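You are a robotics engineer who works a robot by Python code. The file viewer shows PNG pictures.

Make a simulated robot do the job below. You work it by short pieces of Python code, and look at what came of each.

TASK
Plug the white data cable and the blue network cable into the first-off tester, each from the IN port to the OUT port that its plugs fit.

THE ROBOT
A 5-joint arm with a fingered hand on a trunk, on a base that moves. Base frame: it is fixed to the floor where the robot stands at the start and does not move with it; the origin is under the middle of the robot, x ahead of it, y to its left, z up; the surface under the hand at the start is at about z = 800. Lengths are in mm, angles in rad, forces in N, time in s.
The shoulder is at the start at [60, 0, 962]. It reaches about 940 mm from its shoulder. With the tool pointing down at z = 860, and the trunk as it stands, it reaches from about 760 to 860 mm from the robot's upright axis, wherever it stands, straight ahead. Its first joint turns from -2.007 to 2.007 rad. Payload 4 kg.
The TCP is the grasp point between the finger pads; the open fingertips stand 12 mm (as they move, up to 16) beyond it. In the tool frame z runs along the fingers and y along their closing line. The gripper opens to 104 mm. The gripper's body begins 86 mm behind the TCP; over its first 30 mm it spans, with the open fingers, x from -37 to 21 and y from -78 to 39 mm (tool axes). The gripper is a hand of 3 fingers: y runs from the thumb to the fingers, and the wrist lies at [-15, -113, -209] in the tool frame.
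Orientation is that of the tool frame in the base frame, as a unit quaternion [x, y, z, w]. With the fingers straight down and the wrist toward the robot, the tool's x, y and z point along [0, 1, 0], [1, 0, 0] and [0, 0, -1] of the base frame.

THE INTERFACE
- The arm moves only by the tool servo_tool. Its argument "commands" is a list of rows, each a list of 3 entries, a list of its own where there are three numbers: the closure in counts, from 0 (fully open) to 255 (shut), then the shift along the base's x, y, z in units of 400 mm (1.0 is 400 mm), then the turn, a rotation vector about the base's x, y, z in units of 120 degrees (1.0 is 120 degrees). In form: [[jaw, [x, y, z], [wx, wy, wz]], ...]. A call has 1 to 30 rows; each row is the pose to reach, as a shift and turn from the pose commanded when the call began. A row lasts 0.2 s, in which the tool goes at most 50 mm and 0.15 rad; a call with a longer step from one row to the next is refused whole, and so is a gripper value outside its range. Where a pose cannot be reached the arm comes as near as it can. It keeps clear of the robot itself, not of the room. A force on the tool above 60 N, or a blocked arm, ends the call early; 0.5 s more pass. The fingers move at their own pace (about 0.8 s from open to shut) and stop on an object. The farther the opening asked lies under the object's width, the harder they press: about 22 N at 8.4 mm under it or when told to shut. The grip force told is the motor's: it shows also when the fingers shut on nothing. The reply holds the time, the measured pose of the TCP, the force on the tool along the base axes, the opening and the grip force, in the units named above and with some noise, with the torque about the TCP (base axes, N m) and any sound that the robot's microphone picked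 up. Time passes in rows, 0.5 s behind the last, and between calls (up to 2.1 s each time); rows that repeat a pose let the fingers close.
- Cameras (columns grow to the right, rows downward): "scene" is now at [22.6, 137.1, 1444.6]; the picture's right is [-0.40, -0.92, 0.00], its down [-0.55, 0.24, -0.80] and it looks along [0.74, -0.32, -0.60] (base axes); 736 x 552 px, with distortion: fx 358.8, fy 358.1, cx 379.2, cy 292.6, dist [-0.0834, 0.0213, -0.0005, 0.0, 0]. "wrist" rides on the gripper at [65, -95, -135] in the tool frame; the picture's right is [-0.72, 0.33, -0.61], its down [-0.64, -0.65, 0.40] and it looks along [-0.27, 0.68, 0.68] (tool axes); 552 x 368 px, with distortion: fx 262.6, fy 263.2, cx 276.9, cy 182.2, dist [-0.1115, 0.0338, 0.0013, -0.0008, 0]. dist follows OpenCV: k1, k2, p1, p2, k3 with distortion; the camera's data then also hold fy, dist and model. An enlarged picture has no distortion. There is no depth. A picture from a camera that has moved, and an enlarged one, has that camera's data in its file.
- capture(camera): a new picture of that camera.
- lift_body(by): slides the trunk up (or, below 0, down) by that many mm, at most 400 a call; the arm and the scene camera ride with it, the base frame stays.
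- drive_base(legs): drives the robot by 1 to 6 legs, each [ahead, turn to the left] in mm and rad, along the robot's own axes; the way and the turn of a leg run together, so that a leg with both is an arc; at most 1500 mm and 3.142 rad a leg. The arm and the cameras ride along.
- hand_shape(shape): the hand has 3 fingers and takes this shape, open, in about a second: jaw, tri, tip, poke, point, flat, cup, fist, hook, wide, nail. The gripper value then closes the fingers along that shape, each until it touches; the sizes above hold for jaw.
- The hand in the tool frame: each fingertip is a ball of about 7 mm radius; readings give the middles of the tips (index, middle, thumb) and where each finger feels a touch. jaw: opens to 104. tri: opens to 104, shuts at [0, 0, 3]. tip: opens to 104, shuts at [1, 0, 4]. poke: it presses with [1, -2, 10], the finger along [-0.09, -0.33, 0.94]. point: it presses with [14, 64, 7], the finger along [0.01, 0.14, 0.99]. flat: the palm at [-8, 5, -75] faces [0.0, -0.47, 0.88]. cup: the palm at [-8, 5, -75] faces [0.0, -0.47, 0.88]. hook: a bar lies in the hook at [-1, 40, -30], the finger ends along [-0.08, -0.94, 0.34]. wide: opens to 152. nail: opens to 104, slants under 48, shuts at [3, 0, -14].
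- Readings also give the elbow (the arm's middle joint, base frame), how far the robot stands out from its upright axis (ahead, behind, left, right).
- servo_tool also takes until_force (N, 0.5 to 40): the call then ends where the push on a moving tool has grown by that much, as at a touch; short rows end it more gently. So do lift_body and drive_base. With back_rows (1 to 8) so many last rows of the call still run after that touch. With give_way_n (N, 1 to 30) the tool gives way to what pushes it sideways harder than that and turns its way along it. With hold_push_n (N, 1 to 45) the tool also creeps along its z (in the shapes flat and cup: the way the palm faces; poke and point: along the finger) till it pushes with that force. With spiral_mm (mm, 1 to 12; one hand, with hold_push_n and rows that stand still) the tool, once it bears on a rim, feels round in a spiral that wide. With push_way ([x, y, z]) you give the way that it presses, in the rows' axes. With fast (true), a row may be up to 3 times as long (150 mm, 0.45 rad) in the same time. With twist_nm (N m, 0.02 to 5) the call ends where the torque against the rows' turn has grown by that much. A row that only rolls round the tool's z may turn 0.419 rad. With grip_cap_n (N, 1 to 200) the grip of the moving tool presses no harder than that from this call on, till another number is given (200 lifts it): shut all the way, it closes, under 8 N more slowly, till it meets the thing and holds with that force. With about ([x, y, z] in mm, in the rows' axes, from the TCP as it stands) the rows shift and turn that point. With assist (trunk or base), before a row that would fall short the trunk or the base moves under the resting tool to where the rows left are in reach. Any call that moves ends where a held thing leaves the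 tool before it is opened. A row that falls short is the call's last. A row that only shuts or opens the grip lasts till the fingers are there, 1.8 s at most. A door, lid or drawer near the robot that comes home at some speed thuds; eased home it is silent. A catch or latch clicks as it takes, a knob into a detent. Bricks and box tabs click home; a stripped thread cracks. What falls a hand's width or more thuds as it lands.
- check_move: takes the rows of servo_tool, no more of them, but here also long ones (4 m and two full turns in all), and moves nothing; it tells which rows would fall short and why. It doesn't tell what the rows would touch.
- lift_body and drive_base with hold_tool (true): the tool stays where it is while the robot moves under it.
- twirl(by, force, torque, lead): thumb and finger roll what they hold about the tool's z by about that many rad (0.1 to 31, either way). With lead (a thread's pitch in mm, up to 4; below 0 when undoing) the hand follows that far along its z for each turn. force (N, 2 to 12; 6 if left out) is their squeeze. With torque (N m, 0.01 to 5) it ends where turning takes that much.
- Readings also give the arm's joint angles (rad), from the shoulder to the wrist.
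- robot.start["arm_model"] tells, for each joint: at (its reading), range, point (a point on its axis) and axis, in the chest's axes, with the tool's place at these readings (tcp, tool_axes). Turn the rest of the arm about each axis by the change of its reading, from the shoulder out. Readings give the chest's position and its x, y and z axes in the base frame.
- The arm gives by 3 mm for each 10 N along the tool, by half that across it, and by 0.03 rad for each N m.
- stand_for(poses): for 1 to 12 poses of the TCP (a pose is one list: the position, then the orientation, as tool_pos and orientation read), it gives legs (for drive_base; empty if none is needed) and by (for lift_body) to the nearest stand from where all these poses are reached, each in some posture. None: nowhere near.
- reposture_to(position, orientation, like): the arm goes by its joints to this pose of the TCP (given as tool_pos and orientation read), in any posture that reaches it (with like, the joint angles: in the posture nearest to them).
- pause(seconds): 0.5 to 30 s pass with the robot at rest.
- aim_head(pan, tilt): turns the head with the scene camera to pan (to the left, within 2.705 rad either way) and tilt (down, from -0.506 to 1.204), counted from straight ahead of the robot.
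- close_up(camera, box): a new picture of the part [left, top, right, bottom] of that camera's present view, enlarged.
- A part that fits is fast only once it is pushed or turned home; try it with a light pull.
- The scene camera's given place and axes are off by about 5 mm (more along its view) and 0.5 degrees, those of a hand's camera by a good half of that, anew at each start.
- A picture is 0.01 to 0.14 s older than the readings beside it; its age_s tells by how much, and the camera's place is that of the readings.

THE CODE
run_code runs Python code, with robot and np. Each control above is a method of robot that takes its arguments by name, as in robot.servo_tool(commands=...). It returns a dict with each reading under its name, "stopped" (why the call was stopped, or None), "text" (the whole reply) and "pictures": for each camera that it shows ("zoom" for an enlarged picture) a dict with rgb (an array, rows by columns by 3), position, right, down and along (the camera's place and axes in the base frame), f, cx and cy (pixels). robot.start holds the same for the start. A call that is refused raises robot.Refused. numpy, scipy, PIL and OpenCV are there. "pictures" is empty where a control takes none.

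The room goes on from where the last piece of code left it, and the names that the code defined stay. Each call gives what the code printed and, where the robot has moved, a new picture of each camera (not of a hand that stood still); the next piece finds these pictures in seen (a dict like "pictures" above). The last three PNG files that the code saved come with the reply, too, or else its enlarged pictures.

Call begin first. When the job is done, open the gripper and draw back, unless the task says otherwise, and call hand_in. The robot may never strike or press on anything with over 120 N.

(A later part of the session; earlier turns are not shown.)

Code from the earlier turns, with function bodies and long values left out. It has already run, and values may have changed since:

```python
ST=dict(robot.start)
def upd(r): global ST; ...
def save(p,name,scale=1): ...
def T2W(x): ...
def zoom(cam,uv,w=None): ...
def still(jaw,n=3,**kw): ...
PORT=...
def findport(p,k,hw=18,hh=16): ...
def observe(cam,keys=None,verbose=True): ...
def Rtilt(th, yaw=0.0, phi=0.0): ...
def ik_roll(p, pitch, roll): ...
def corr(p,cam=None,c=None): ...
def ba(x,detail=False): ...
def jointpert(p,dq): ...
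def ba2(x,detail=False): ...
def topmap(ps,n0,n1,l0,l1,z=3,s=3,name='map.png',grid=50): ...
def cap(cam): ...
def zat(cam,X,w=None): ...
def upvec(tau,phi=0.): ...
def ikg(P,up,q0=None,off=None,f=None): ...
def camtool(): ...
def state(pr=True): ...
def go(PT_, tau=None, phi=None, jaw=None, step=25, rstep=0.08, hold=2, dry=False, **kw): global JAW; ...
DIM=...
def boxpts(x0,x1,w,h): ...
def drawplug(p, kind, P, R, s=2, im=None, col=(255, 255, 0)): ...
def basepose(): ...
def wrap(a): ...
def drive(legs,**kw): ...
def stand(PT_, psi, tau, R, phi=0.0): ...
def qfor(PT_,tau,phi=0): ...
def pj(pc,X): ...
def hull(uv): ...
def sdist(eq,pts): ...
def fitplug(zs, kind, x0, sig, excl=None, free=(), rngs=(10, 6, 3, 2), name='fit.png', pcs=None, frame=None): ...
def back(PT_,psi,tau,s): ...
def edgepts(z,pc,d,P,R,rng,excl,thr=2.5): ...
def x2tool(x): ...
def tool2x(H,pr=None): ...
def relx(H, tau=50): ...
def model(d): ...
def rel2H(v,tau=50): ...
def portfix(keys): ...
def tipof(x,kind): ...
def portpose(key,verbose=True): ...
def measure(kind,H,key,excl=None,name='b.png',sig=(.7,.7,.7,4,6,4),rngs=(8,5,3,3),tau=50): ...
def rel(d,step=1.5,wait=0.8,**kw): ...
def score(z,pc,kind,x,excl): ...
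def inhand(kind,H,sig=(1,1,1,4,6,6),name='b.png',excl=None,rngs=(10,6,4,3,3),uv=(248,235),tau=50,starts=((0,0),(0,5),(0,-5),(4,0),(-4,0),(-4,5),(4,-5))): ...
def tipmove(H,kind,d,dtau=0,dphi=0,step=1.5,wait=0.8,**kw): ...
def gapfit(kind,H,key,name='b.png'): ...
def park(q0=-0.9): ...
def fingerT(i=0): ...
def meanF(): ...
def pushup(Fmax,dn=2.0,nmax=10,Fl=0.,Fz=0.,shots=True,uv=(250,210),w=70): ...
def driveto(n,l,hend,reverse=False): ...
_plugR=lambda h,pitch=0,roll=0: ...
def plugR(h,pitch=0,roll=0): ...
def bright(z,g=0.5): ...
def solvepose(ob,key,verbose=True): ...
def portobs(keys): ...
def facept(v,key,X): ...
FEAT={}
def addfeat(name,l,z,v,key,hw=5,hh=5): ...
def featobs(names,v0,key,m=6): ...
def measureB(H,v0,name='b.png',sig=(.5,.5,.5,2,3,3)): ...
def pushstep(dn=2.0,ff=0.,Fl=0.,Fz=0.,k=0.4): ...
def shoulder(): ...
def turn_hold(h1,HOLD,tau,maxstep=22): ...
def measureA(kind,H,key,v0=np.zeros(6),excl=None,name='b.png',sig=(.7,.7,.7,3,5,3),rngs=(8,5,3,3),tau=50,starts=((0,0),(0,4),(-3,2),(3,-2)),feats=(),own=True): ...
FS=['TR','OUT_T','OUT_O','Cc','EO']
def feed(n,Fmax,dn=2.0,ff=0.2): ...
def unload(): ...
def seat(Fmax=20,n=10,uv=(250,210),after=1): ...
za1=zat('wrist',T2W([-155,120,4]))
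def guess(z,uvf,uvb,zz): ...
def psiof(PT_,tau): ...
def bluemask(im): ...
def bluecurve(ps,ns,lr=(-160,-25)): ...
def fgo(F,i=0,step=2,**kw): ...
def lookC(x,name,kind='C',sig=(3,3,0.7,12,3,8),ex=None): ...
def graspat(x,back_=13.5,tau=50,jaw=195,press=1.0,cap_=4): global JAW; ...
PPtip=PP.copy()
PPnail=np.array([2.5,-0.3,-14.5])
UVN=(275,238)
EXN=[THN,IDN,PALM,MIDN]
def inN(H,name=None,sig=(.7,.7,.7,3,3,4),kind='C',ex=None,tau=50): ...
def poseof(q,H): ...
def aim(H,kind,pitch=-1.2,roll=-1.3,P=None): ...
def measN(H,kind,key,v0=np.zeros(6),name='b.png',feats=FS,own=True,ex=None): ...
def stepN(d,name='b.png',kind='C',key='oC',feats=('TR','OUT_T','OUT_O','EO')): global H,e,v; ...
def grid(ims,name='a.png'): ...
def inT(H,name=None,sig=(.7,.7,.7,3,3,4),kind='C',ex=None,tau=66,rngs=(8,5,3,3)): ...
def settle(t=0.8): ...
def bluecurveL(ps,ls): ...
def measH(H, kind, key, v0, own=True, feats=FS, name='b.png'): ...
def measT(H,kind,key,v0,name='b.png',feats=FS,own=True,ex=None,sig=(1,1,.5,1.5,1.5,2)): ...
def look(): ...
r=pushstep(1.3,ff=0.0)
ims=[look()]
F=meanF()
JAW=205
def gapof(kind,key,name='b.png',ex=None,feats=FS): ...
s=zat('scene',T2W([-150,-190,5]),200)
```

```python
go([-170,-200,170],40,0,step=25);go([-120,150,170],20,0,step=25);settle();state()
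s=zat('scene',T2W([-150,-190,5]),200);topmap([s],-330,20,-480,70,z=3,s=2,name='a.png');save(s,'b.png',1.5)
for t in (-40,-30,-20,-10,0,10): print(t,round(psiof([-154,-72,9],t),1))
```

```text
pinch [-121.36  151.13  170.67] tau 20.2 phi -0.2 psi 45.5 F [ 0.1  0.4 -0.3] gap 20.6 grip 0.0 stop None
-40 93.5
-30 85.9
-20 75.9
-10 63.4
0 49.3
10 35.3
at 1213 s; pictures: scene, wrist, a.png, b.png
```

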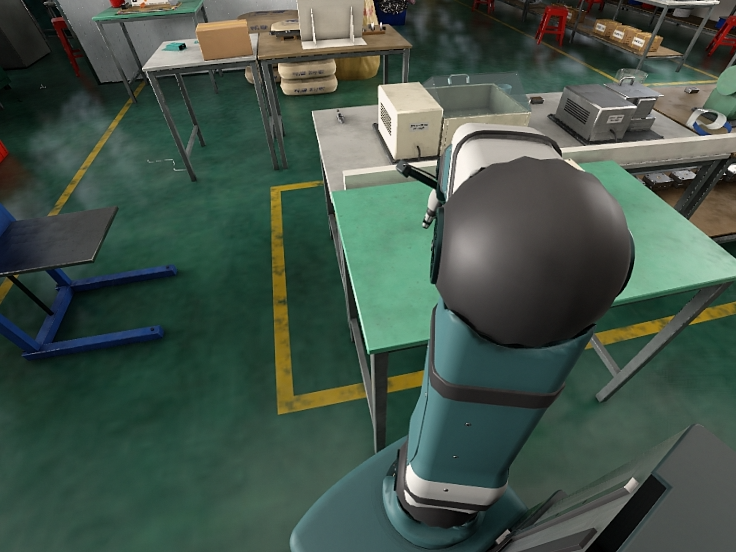

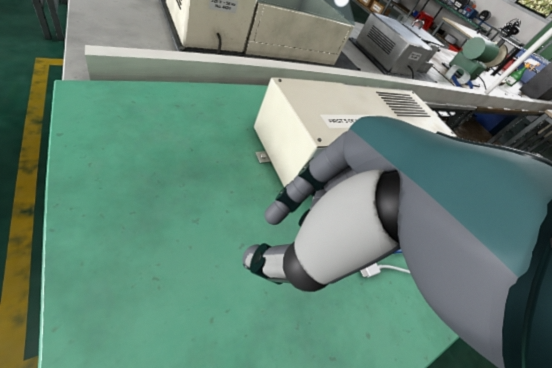

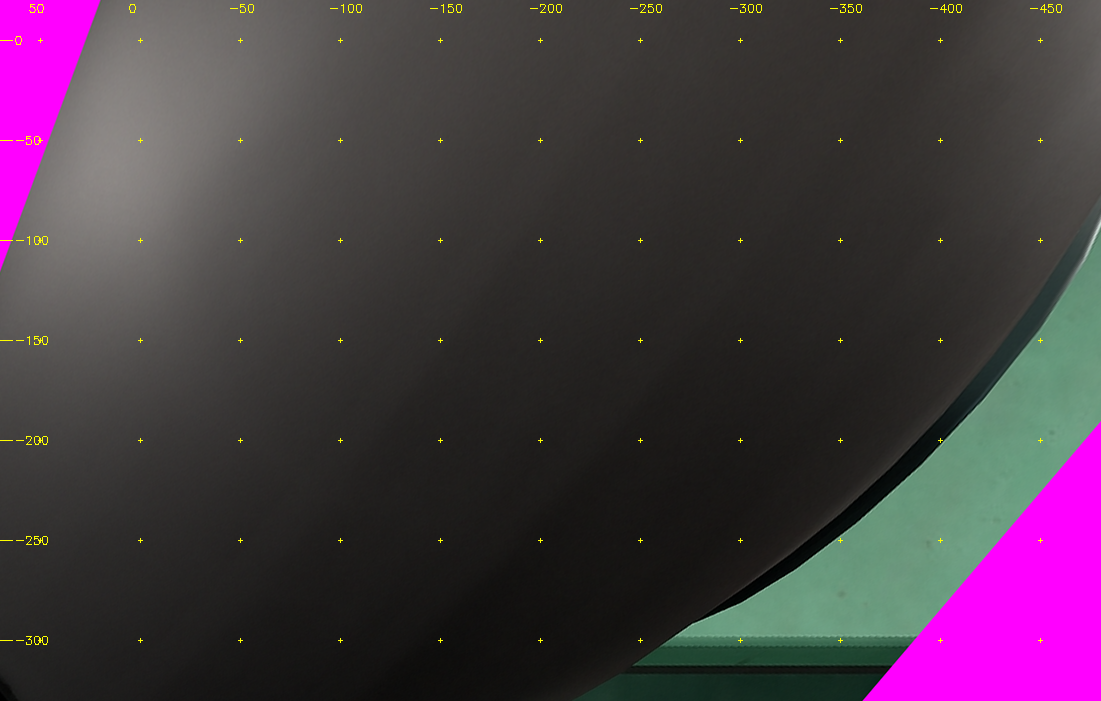

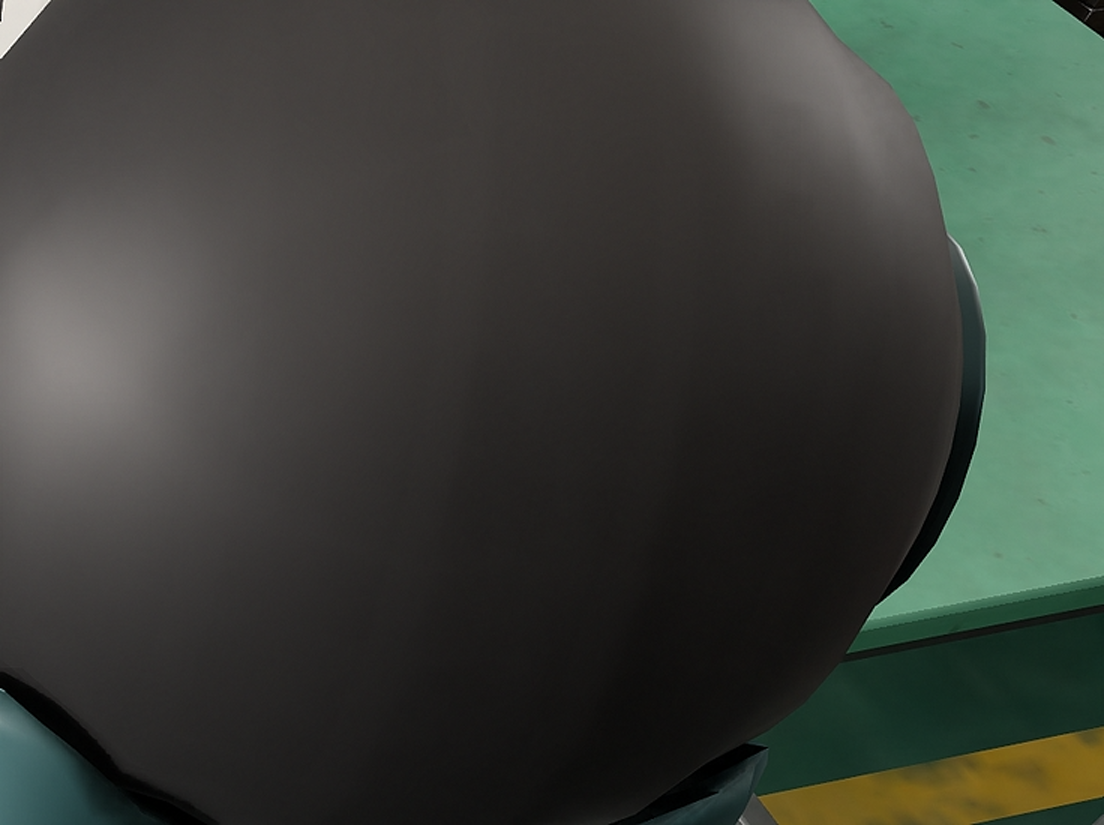

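```python
drive([[-55,0]]);drive([[0,-52]]);upd(robot.aim_head(pan=-0.05,tilt=0.85));state();print(shoulder())
s=zat('scene',T2W([-150,-190,5]),200);topmap([s],-330,20,-480,70,z=3,s=2,name='a.png');save(s,'b.png',1.5)
for t in (-40,-30,-20,-10,0,10): print(t,round(psiof([-154,-72,9],t),1))
```

```text
base (array([-702.485,  244.95 ]), np.float64(21.898873015266947)) [176.6, 131.7, -0.047] [176.6, 128.2, 961.6] None
base (array([-702.031,  245.159]), np.float64(-29.94920340632707)) [177.9, 127.7, -0.959] [177.1, 128.2, 961.6] None
pinch [-463.99 -241.88  170.72] tau 20.1 phi -0.1 psi -6.2 F [0.4 0.4 0.6] gap 20.6 grip 0.2 stop None
[-650.055  215.136]
-40 102.6
-30 95.0
-20 85.0
-10 72.5
0 58.4
10 44.4
at 1218 s; pictures: scene, wrist, a.png, b.png
```

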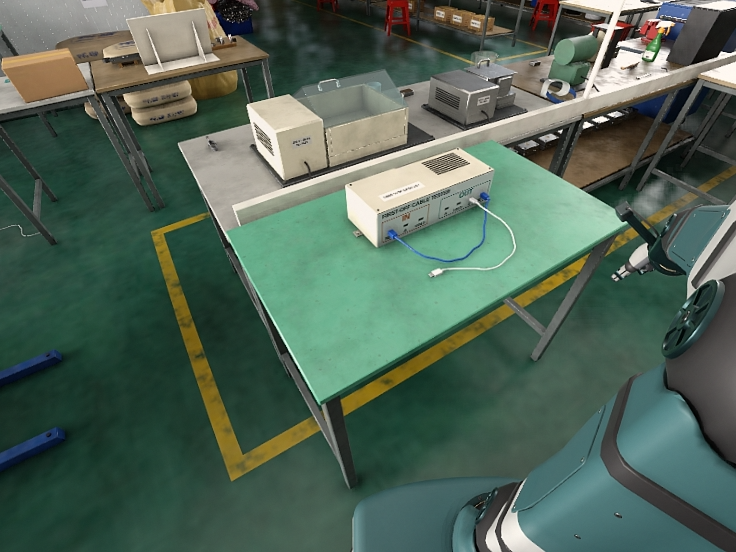

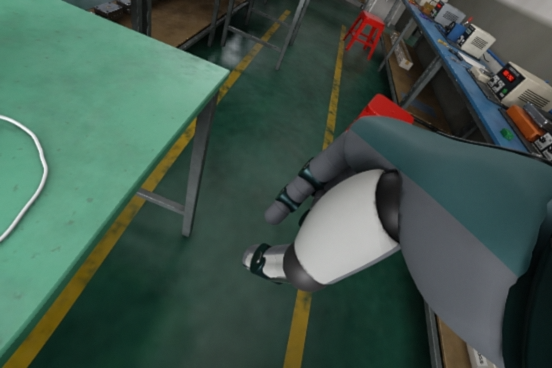

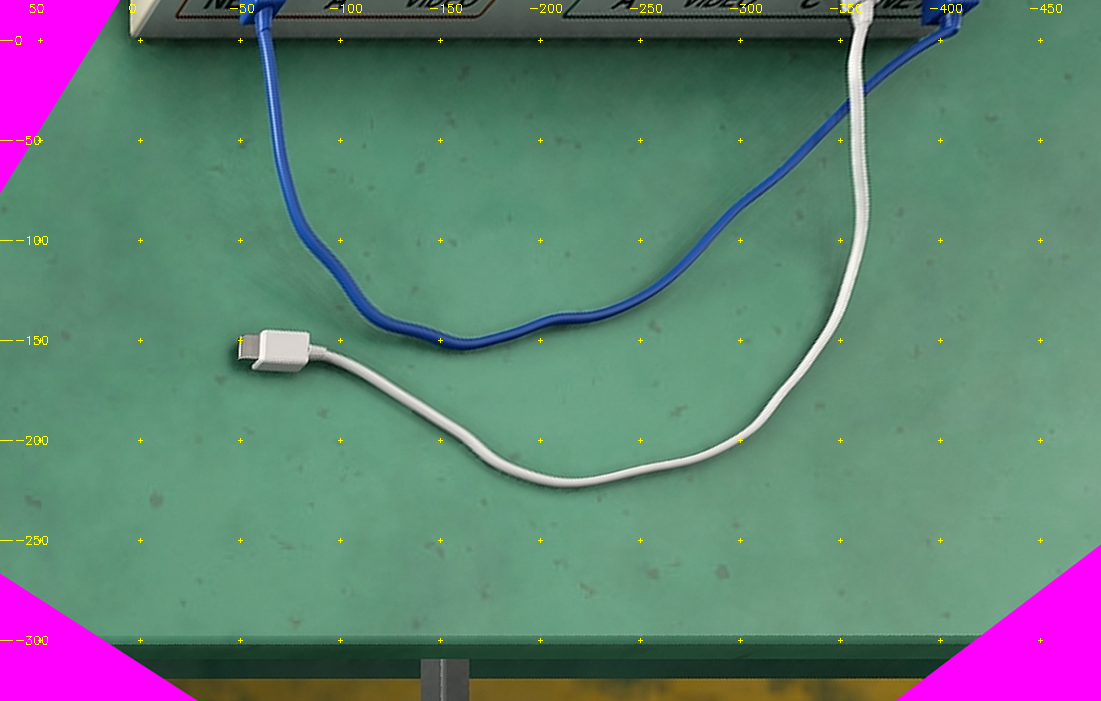

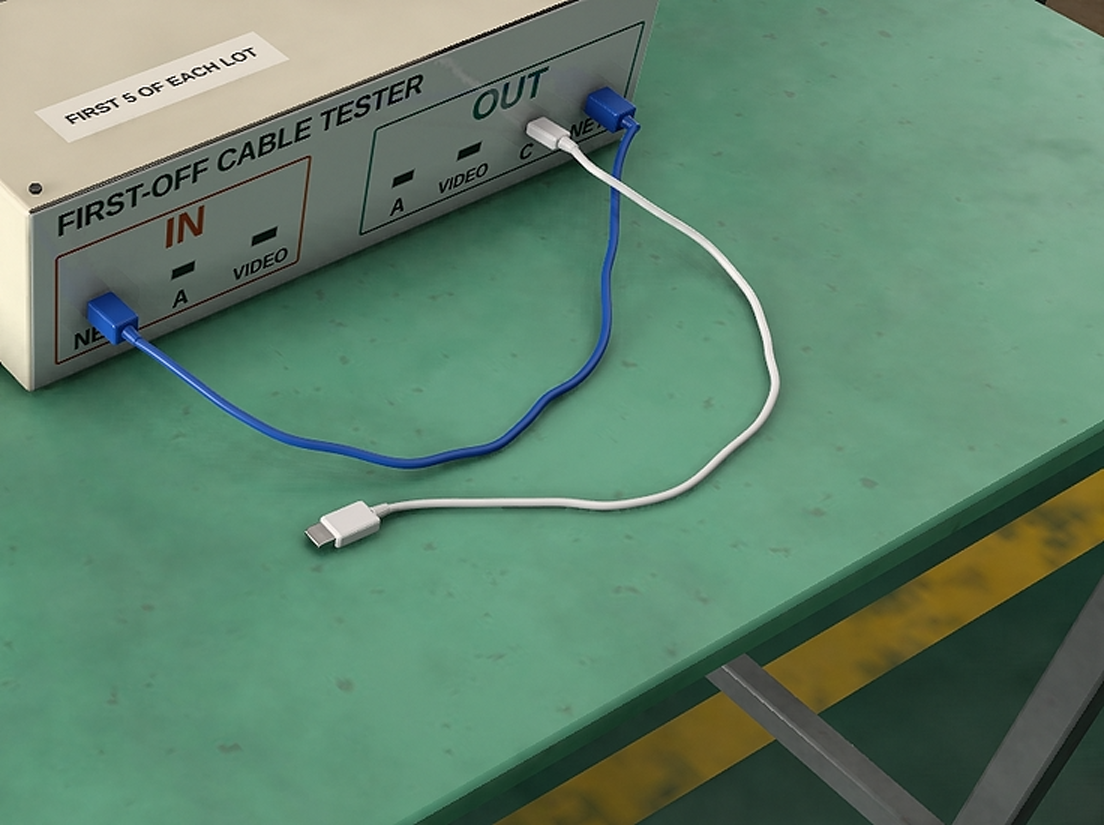

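```python
go([-300,-150,150],15,0,step=30);upd(robot.hand_shape(shape='nail'));PP=PPnail.copy();JAW=190;still(JAW,5)
go([-165,-70,80],-22,0,step=15);go([-157,-70,36],-23,0,step=6);settle();state()
xa=lookC(np.array([-155,-59,4.5,88,0,0]),'a.png',kind='A')
```

```text
pinch [-156.49  -69.01   34.66] tau -23.0 phi -0.0 psi 87.6 F [ 0.  -0.5 -0.1] gap 26.5 grip 0.1 stop None
[139, 139, 138, 138, 138]
fit [-154.18  -61.61    2.57   87.55    1.61   -0.94] sd [0.19 0.21 0.25 0.16 0.16 0.4 ] med res 0.43 199
at 1230 s; pictures: scene, wrist, a0.png
```

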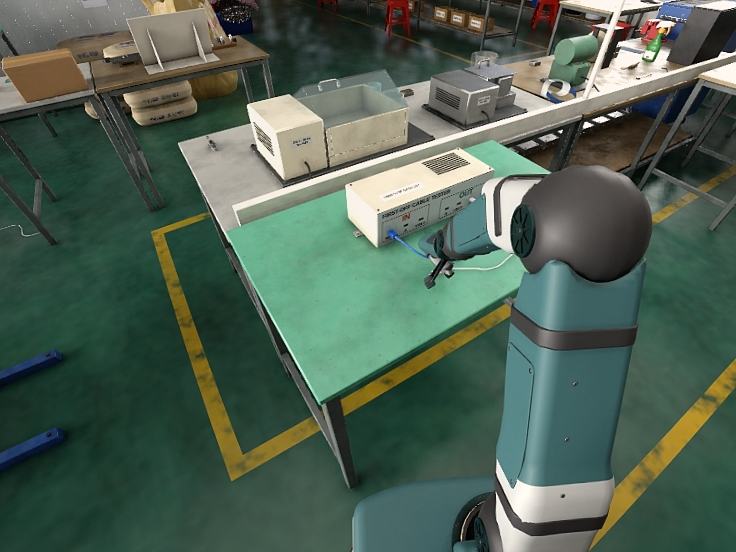

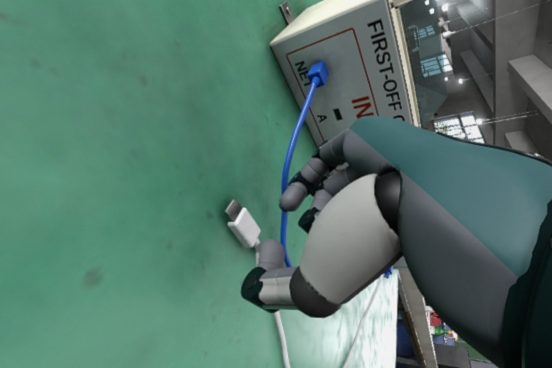

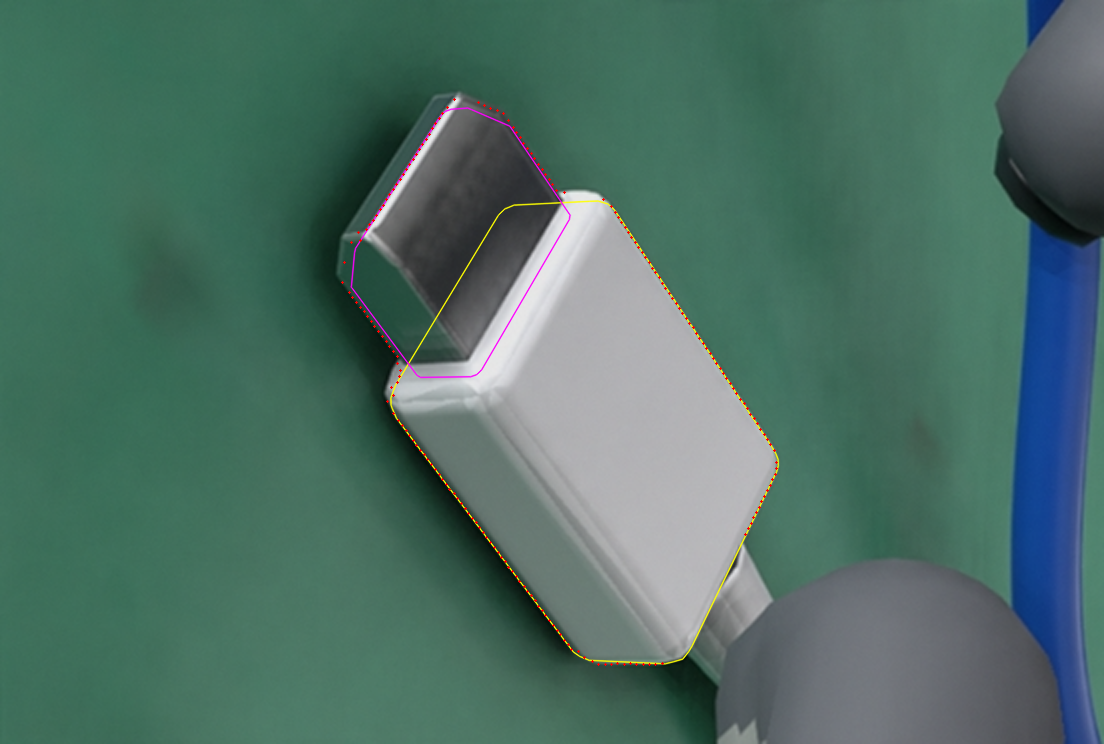

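```python
za2=zat('wrist',T2W([-155,-68,4]))
xa=fitplug([za2],'A',[-155.4,-59.0,4.4,87.5,0,-1],np.array([3,3,0.5,3,1,2]),name='a.png',rngs=(6,4,3,2),free=('L','W','H','l','w','h','t','ty','c'))
fitplug([za1],'A',[-150.48,128.38,4.3,55.2,-0.2,0],np.array([3,3,0.3,3,1,1]),name=None,rngs=(5,3,2),free=('L','W','H','l','w','h','t','ty','c'))
x=xa[:6];hd=np.array([np.cos(np.radians(x[3])),np.sin(np.radians(x[3]))]);G=x[:2]-14.5*hd
go(np.r_[G,15],-23,0,step=3);settle(0.5);P,_,_,_=state()
rel(np.r_[G-P[:2],-11],step=0.7,until_force=2,wait=0.5);rel([0,0,-0.7],step=0.7,wait=0.6)
JAW=255;still(255,8,grip_cap_n=7);settle(0.5);state();print(ST['fingertips'],ST['touch'],meanF())
rel([0,0,5],step=1.5);print(ST['fingertips']);save(zoom('wrist',UVN,110),'b.png',2)
```

```text
fit [-155.62  -59.16    4.41   86.67    0.22   -0.17   24.07   15.93    8.25    9.2    12.49    4.77    1.27    0.59    1.88] sd [0.38 0.41 0.48 0.43 0.51 0.6  0.2  0.08 0.1  0.13 0.2  0.25 0.19 0.14 0.13] med res 0.04 213
fit [-150.6   128.39    4.3    55.26   -0.17   -0.07   23.99   15.8     8.71    9.16   12.39    4.75    1.16    0.65    1.99] sd [0.11 0.03 0.3  0.18 0.52 0.82 0.07 0.1  0.31 0.08 0.18 0.53 0.37 0.12 0.15] med res 0.06 247
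pinch [-157.4   -73.96   15.27] tau -23.1 phi -0.1 psi 87.5 F [-0.7  0.5  0.4] gap 26.5 grip 0.0 stop None
STOP stopped in row 11: the force on the tool changed by as much as was asked; the commanded pose now lies on the row's line, as far along as the tool got
pinch [-154.51  -72.25   10.01] tau -23.1 phi 0.0 psi 87.6 F [-0.8 -0.2  1.9] gap 26.0 grip 0.1 stop None
   mean F [-0.94  0.25  2.2 ] torque [0.0, -0.07, 0.0] touch [[6.0, 15.6, -6.1], None, None]
pinch [-154.41  -72.04    9.82] tau -23.0 phi 0.1 psi 87.6 F [-1.8 -0.7  2.8] gap 26.8 grip 0.1 stop None
   mean F [-0.81 -0.59  2.81] torque [-0.02, -0.05, 0.0] touch [[5.9, 16.8, -6.8], None, None]
pinch [-155.92  -71.9    10.8 ] tau -23.0 phi 0.0 psi 87.5 F [-3.1  0.   5.8] gap 8.2 grip 7.1 stop None
[[3.0, 10.1, -12.7], [-9.0, -3.4, -57.9], [3.1, -16.2, -14.5]] [[2.1, 5.7, -9.1], None, [1.4, -11.6, -10.1]] [-2.746 -0.086  6.04 ]
pinch [-155.03  -74.12   13.59] tau -23.1 phi -0.1 psi 87.5 F [-0.2 -0.7 -0.6] gap 8.0 grip 3.4 stop None
   mean F [-0.15 -0.15 -0.1 ] torque [0.01, 0.0, -0.03] touch [[3.3, 6.0, -12.2], None, [2.5, -9.7, -11.8]]
[[2.9, 10.6, -11.5], [-8.6, -4.2, -53.9], [3.1, -16.2, -14.5]]
at 1243 s; pictures: scene, wrist, a0.png, b.png
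```

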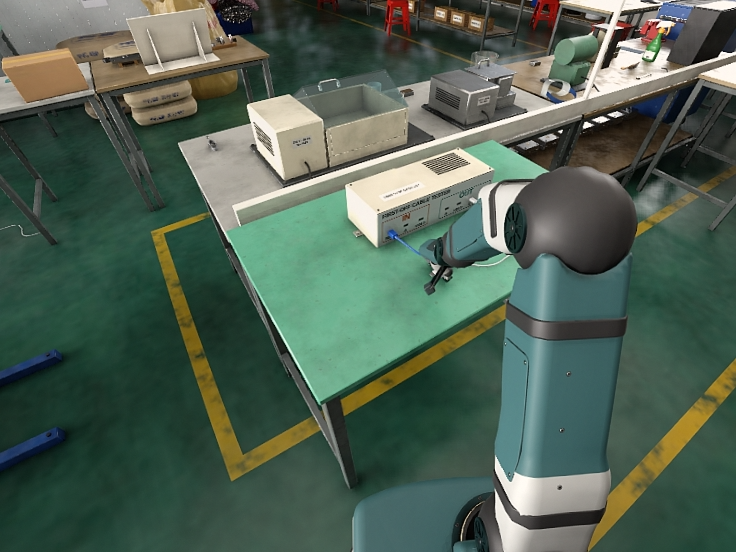

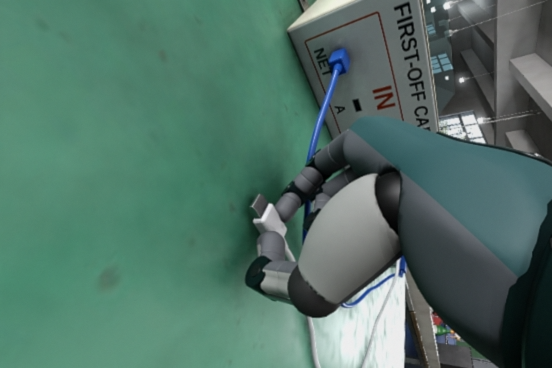

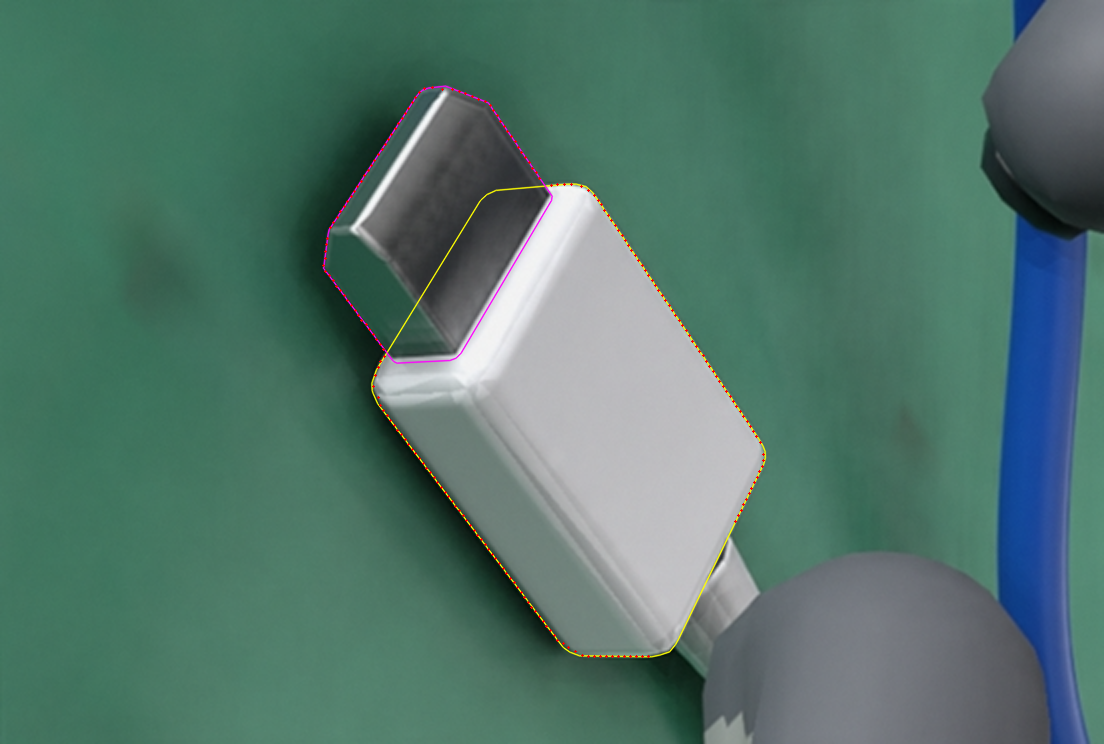

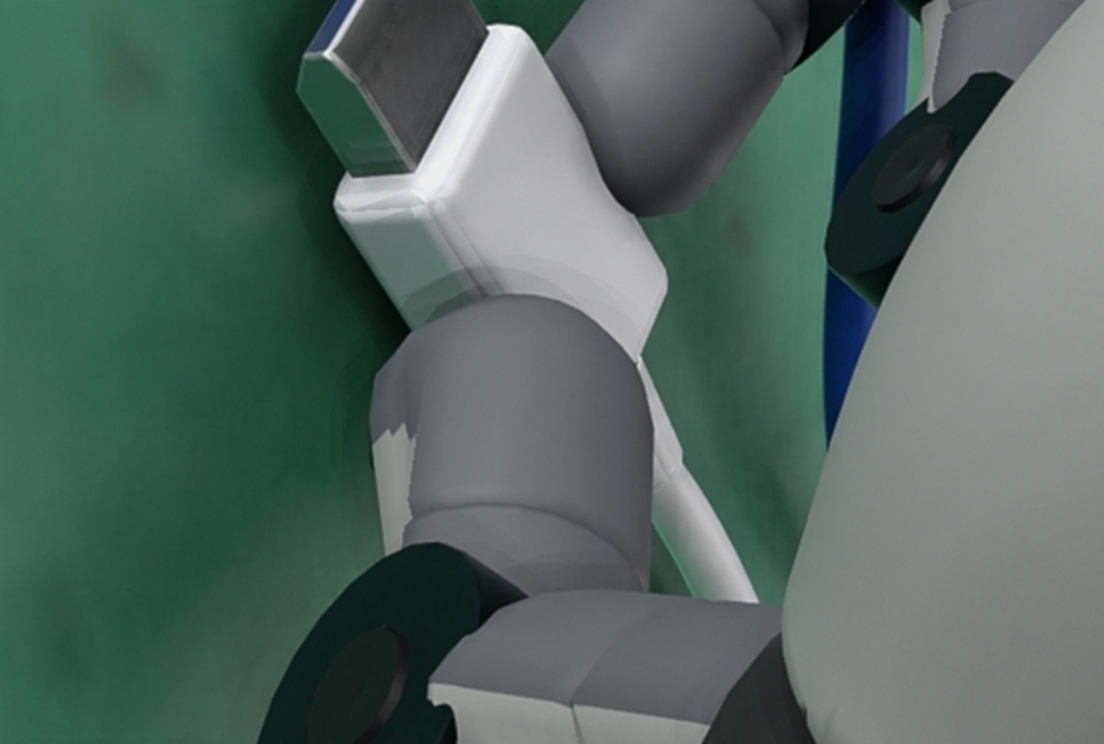

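```python
print(DIM)
print(PP,PPtip,PPnail,JAW)
print(PORT)
print(FEAT.keys())
print(FS)
state()
```

```text
{'N': {'L': 24, 'W': 15, 'H': 13, 'l': 13.3, 'w': 12, 'h': 8.1, 'r': 1.7, 'c': 2, 't': 2, 'rc': 0.3, 'ty': 0.5}, 'A': {'L': 24, 'W': 16, 'H': 8.6, 'l': 9.2, 'w': 12.3, 'h': 4.6, 'r': 1.5, 'c': 2.0, 't': 1.2, 'rc': 0.5, 'ty': 0.6}, 'C': {'L': 22, 'W': 12.4, 'H': 7.1, 'l': 6.5, 'w': 8.5, 'h': 2.6, 'r': 1.5, 'c': 1.8, 't': 0.7, 'rc': 0.5, 'ty': 0.85}, 'tmp': {'L': 22, 'W': 12.4, 'H': 7.1, 'l': 0.02, 'w': 2, 'h': 2, 'r': 1.5, 'c': 0.01, 't': 0, 'rc': 0.5, 'ty': 0}}
[  2.5  -0.3 -14.5] [ 0.2 -0.7  3.4] [  2.5  -0.3 -14.5] 255
{'iN': (-35, 40.3, 12.5, 8.8), 'iA': (-85, 40.3, 12.8, 5.3), 'iV': (-135, 40.3, 14.8, 5.3), 'oA': (-225, 40.3, 12.8, 5.3), 'oV': (-270, 40.3, 14.8, 5.3), 'oC': (-315, 40.3, 9.2, 3.3), 'oN': (-360, 40.3, 12.5, 8.8)}
dict_keys(['TR', 'BR', 'T', 'oC', 'Nn', 'OUT_T', 'OUT_O', 'Cc', 'EO'])
['TR', 'OUT_T', 'OUT_O', 'Cc', 'EO']
pinch [-155.03  -74.12   13.59] tau -23.1 phi -0.1 psi 87.5 F [-0.2 -0.7 -0.6] gap 8.0 grip 3.4 stop None
at 1243 s; pictures: none, as the robot has not moved
```

```python
DIM['A'].update(L=24,W=15.9,H=8.4,l=9.2,w=12.45,h=4.75,t=1.22,ty=0.6,c=1.9)
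s=cap('scene');w=cap('wrist')
save(s,'a.png',1.5);save(w,'b.png',2)
topmap([s],-320,20,-420,120,z=3,s=2,name='c.png');
```

```text
at 1243 s; pictures: a.png, b.png, c.png
```

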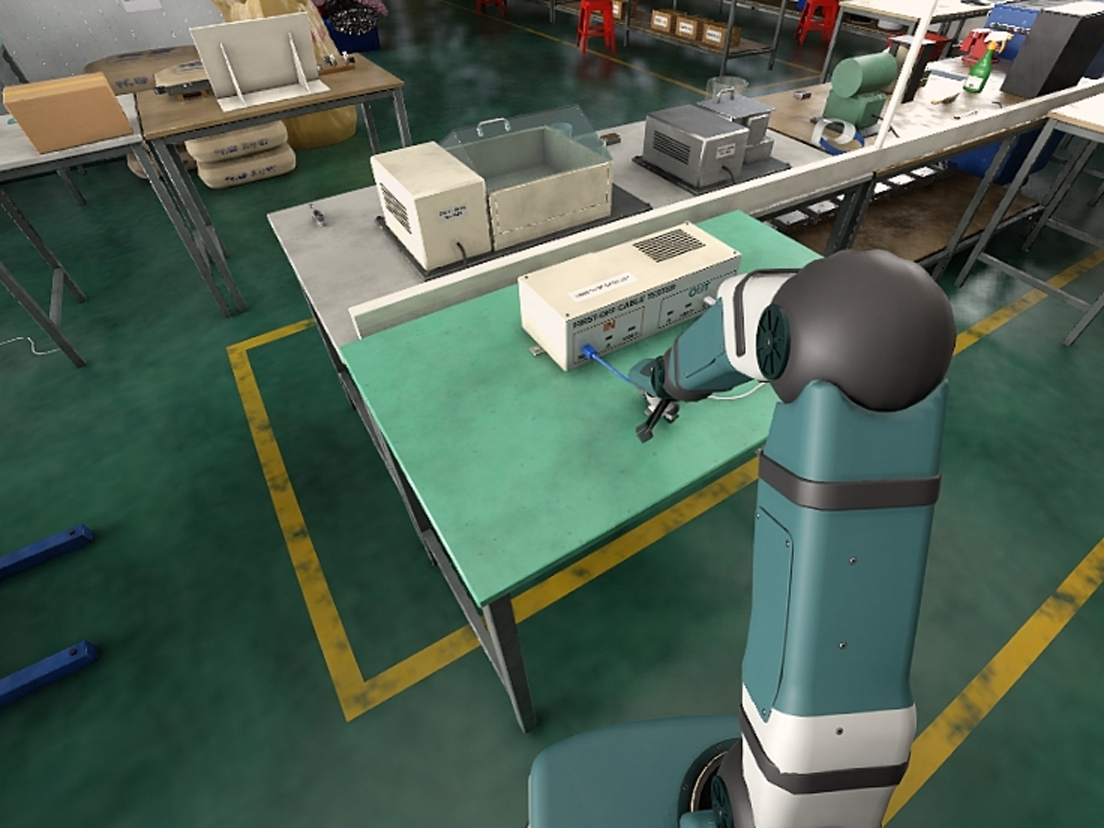

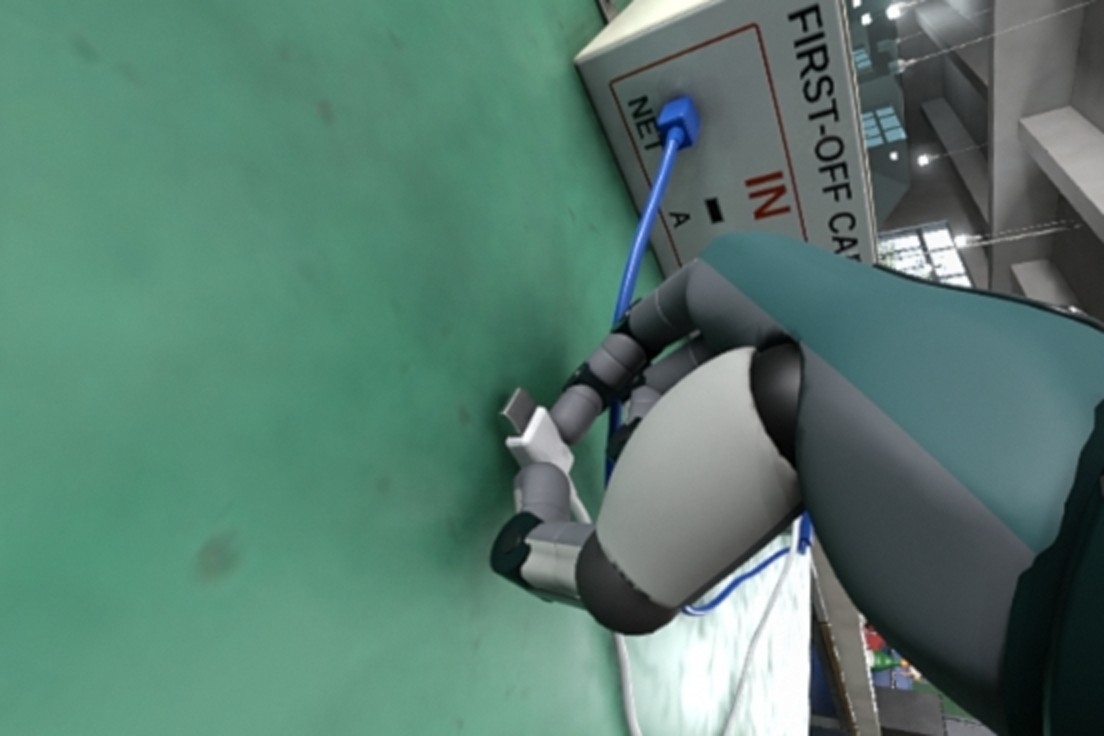

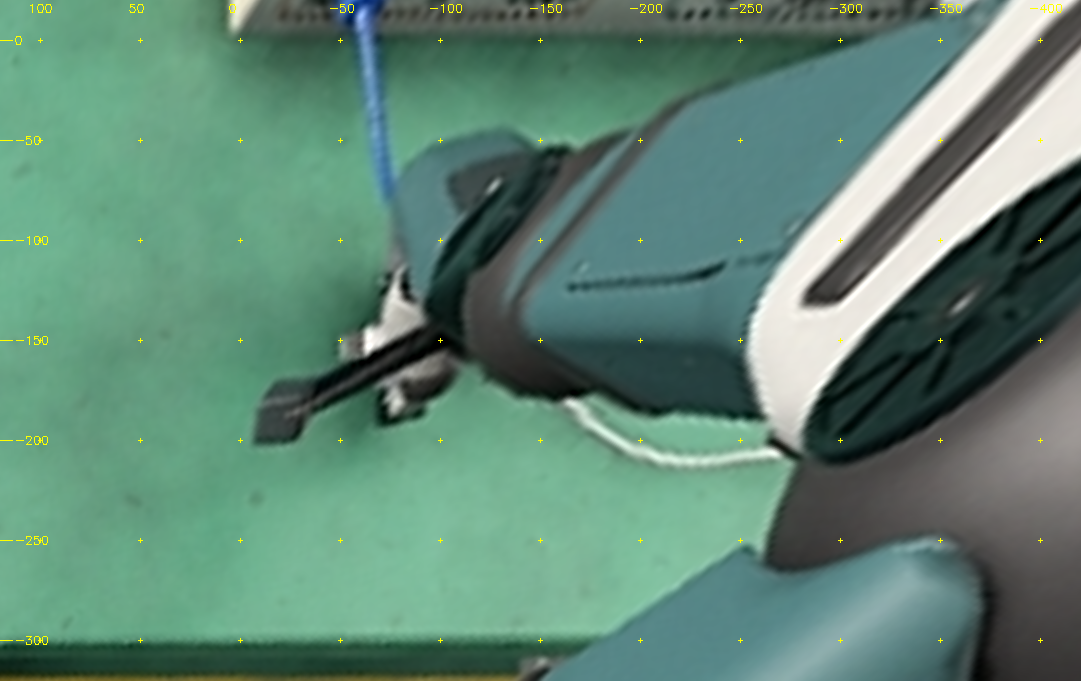

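```python
ims=[look()]
for P,t in (((-160,-80,13.2),-14),((-166,-88,13),-5),((-172,-96,12.8),4)):
    go(P,t,0,step=5,rstep=0.05,until_force=6);state();ims.append(look())
grid(ims)
```

```text
pinch [-159.25  -80.06   14.16] tau -13.9 phi 0.2 psi 76.0 F [0.4 0.4 0.8] gap 8.0 grip 3.2 stop None
pinch [-167.61  -88.23   11.87] tau -5.3 phi -0.1 psi 63.6 F [ 0.6 -0.3  1. ] gap 7.9 grip 3.2 stop None
pinch [-170.2   -93.28   12.23] tau 4.1 phi -0.3 psi 49.7 F [ 0.9 -0.3  0.8] gap 8.1 grip 3.1 stop None
at 1248 s; pictures: scene, wrist, a.png
```

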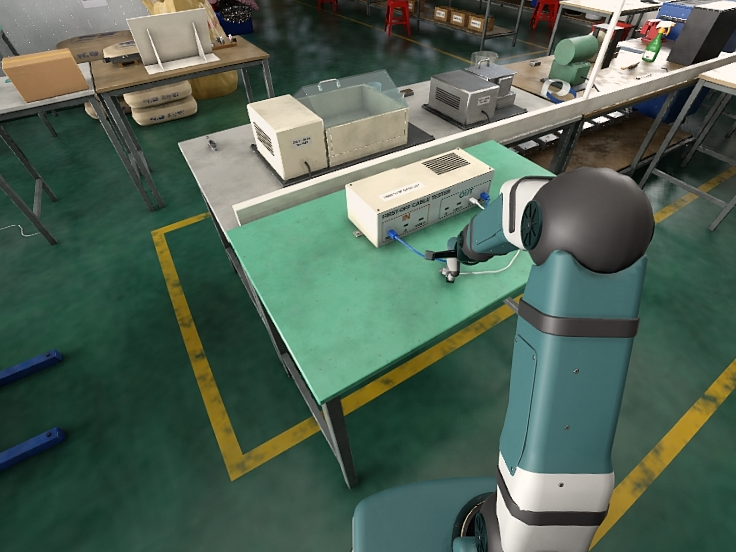

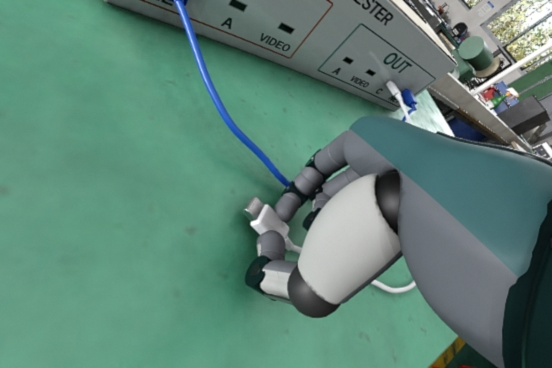

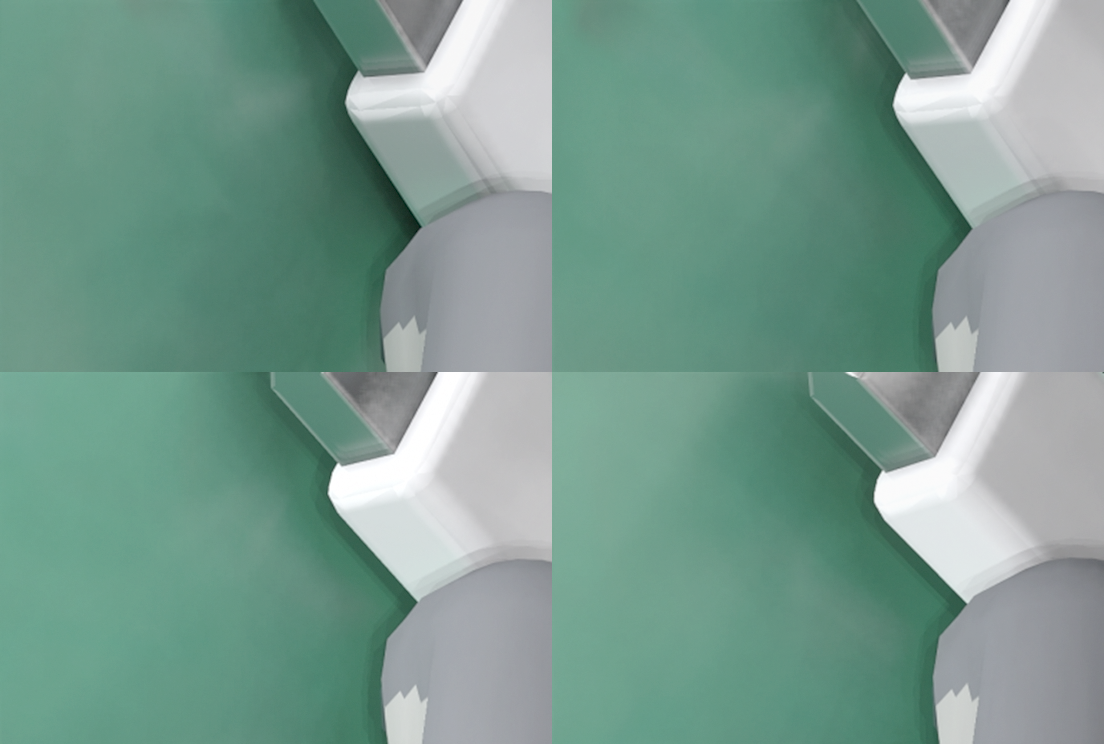

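```python
P,tau,phi,psi=state()
x0=np.r_[P+plugR(psi,10,0)[:,0]*13+[0,0,-3],psi,10,0]
xA=lookC(x0,'b.png',kind='A',sig=(3,3,3,8,10,8),ex=EXN)
HA=x2tool(xA);print(relx(HA,tau).round(2), ST['fingertips'])
def look2(): return bright(zoom('wrist',(268,228),92),0.7)['rgb']
save(look2(),'a.png',2)
print(UVN,EXN)
```

```text
pinch [-170.2   -93.28   12.23] tau 4.1 phi -0.3 psi 49.7 F [ 0.9 -0.3  0.8] gap 8.1 grip 3.1 stop None
[128, 90, 71, 70, 32]
fit [-161.62  -80.32    9.46   48.09   13.04    1.06] sd [0.1  0.17 0.25 0.16 0.18 0.35] med res 0.5 152
[15.43  1.82 -2.78 -1.54 13.05  0.73] [[2.9, 10.6, -11.5], [-10.5, -2.2, -54.1], [3.1, -15.4, -14.5]]
(275, 238) [[(372, 330), (420, 265), (480, 240), (560, 240), (640, 275), (700, 345), (716, 420), (716, 744), (360, 744)], [(505, 0), (900, 0), (760, 150), (700, 180), (600, 170), (520, 130)], [(1104, 60), (1104, 744), (820, 744), (850, 480), (930, 300)], [(870, 200), (900, 90), (1000, 0), (1104, 0), (1104, 120), (950, 290), (900, 270)]]
at 1248 s; pictures: b0.png, a.png
```

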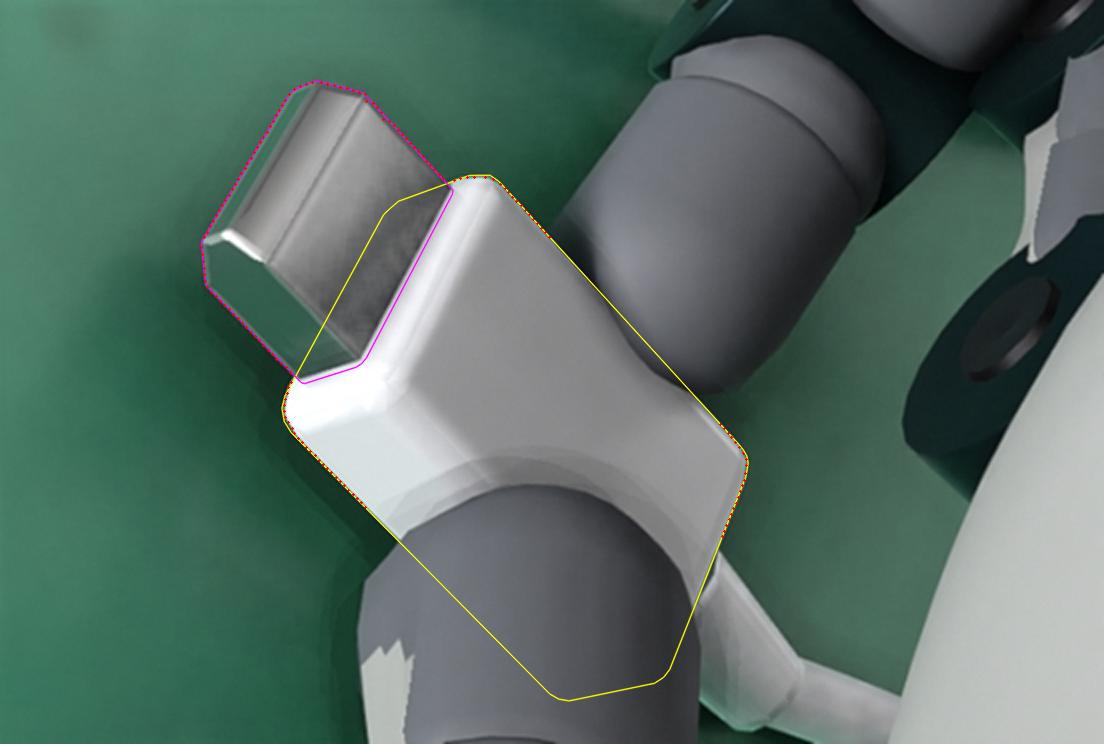

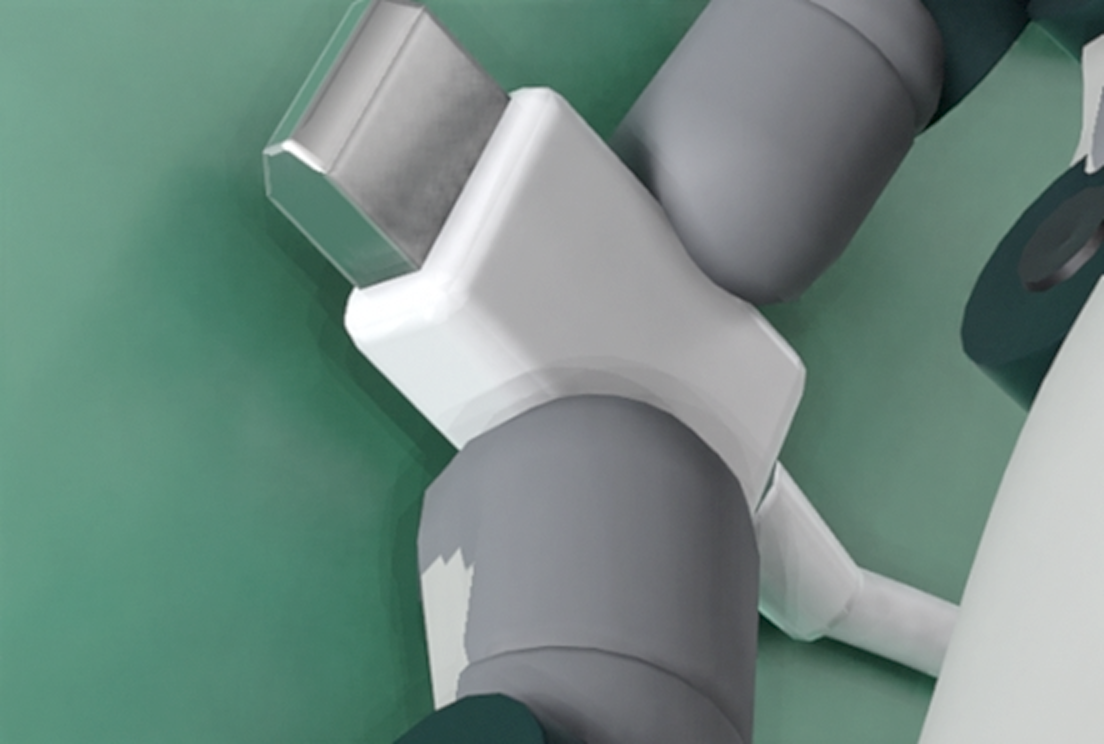

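```python
def look2(): return bright(zoom('wrist',(268,222),100),0.7)['rgb']
ims=[]
for P,t in (((-177,-104,12.2),13),((-184,-116,12),22),((-189,-130,11.6),31),((-191,-146,11.4),38)):
    go(P,t,0,step=5,rstep=0.05,until_force=6);state();ims.append(look2())
    if ST['finger_gap']<5: break
grid(ims)
```

```text
pinch [-178.86 -105.09   12.76] tau 13.0 phi 0.2 psi 36.7 F [1.5 1.2 1.5] gap 8.1 grip 3.6 stop None
pinch [-183.4  -115.43   13.5 ] tau 22.0 phi -0.2 psi 25.1 F [0.6 0.3 3.3] gap 7.3 grip 6.9 stop None
pinch [-189.25 -130.22   10.85] tau 31.1 phi 0.6 psi 15.8 F [1.7 3.  3.4] gap 6.8 grip 6.8 stop None
pinch [-192.22 -145.9    10.79] tau 37.7 phi -0.3 psi 9.3 F [-1.1  1.2  3.5] gap 6.7 grip 7.0 stop None
at 1256 s; pictures: scene, wrist, a.png
```

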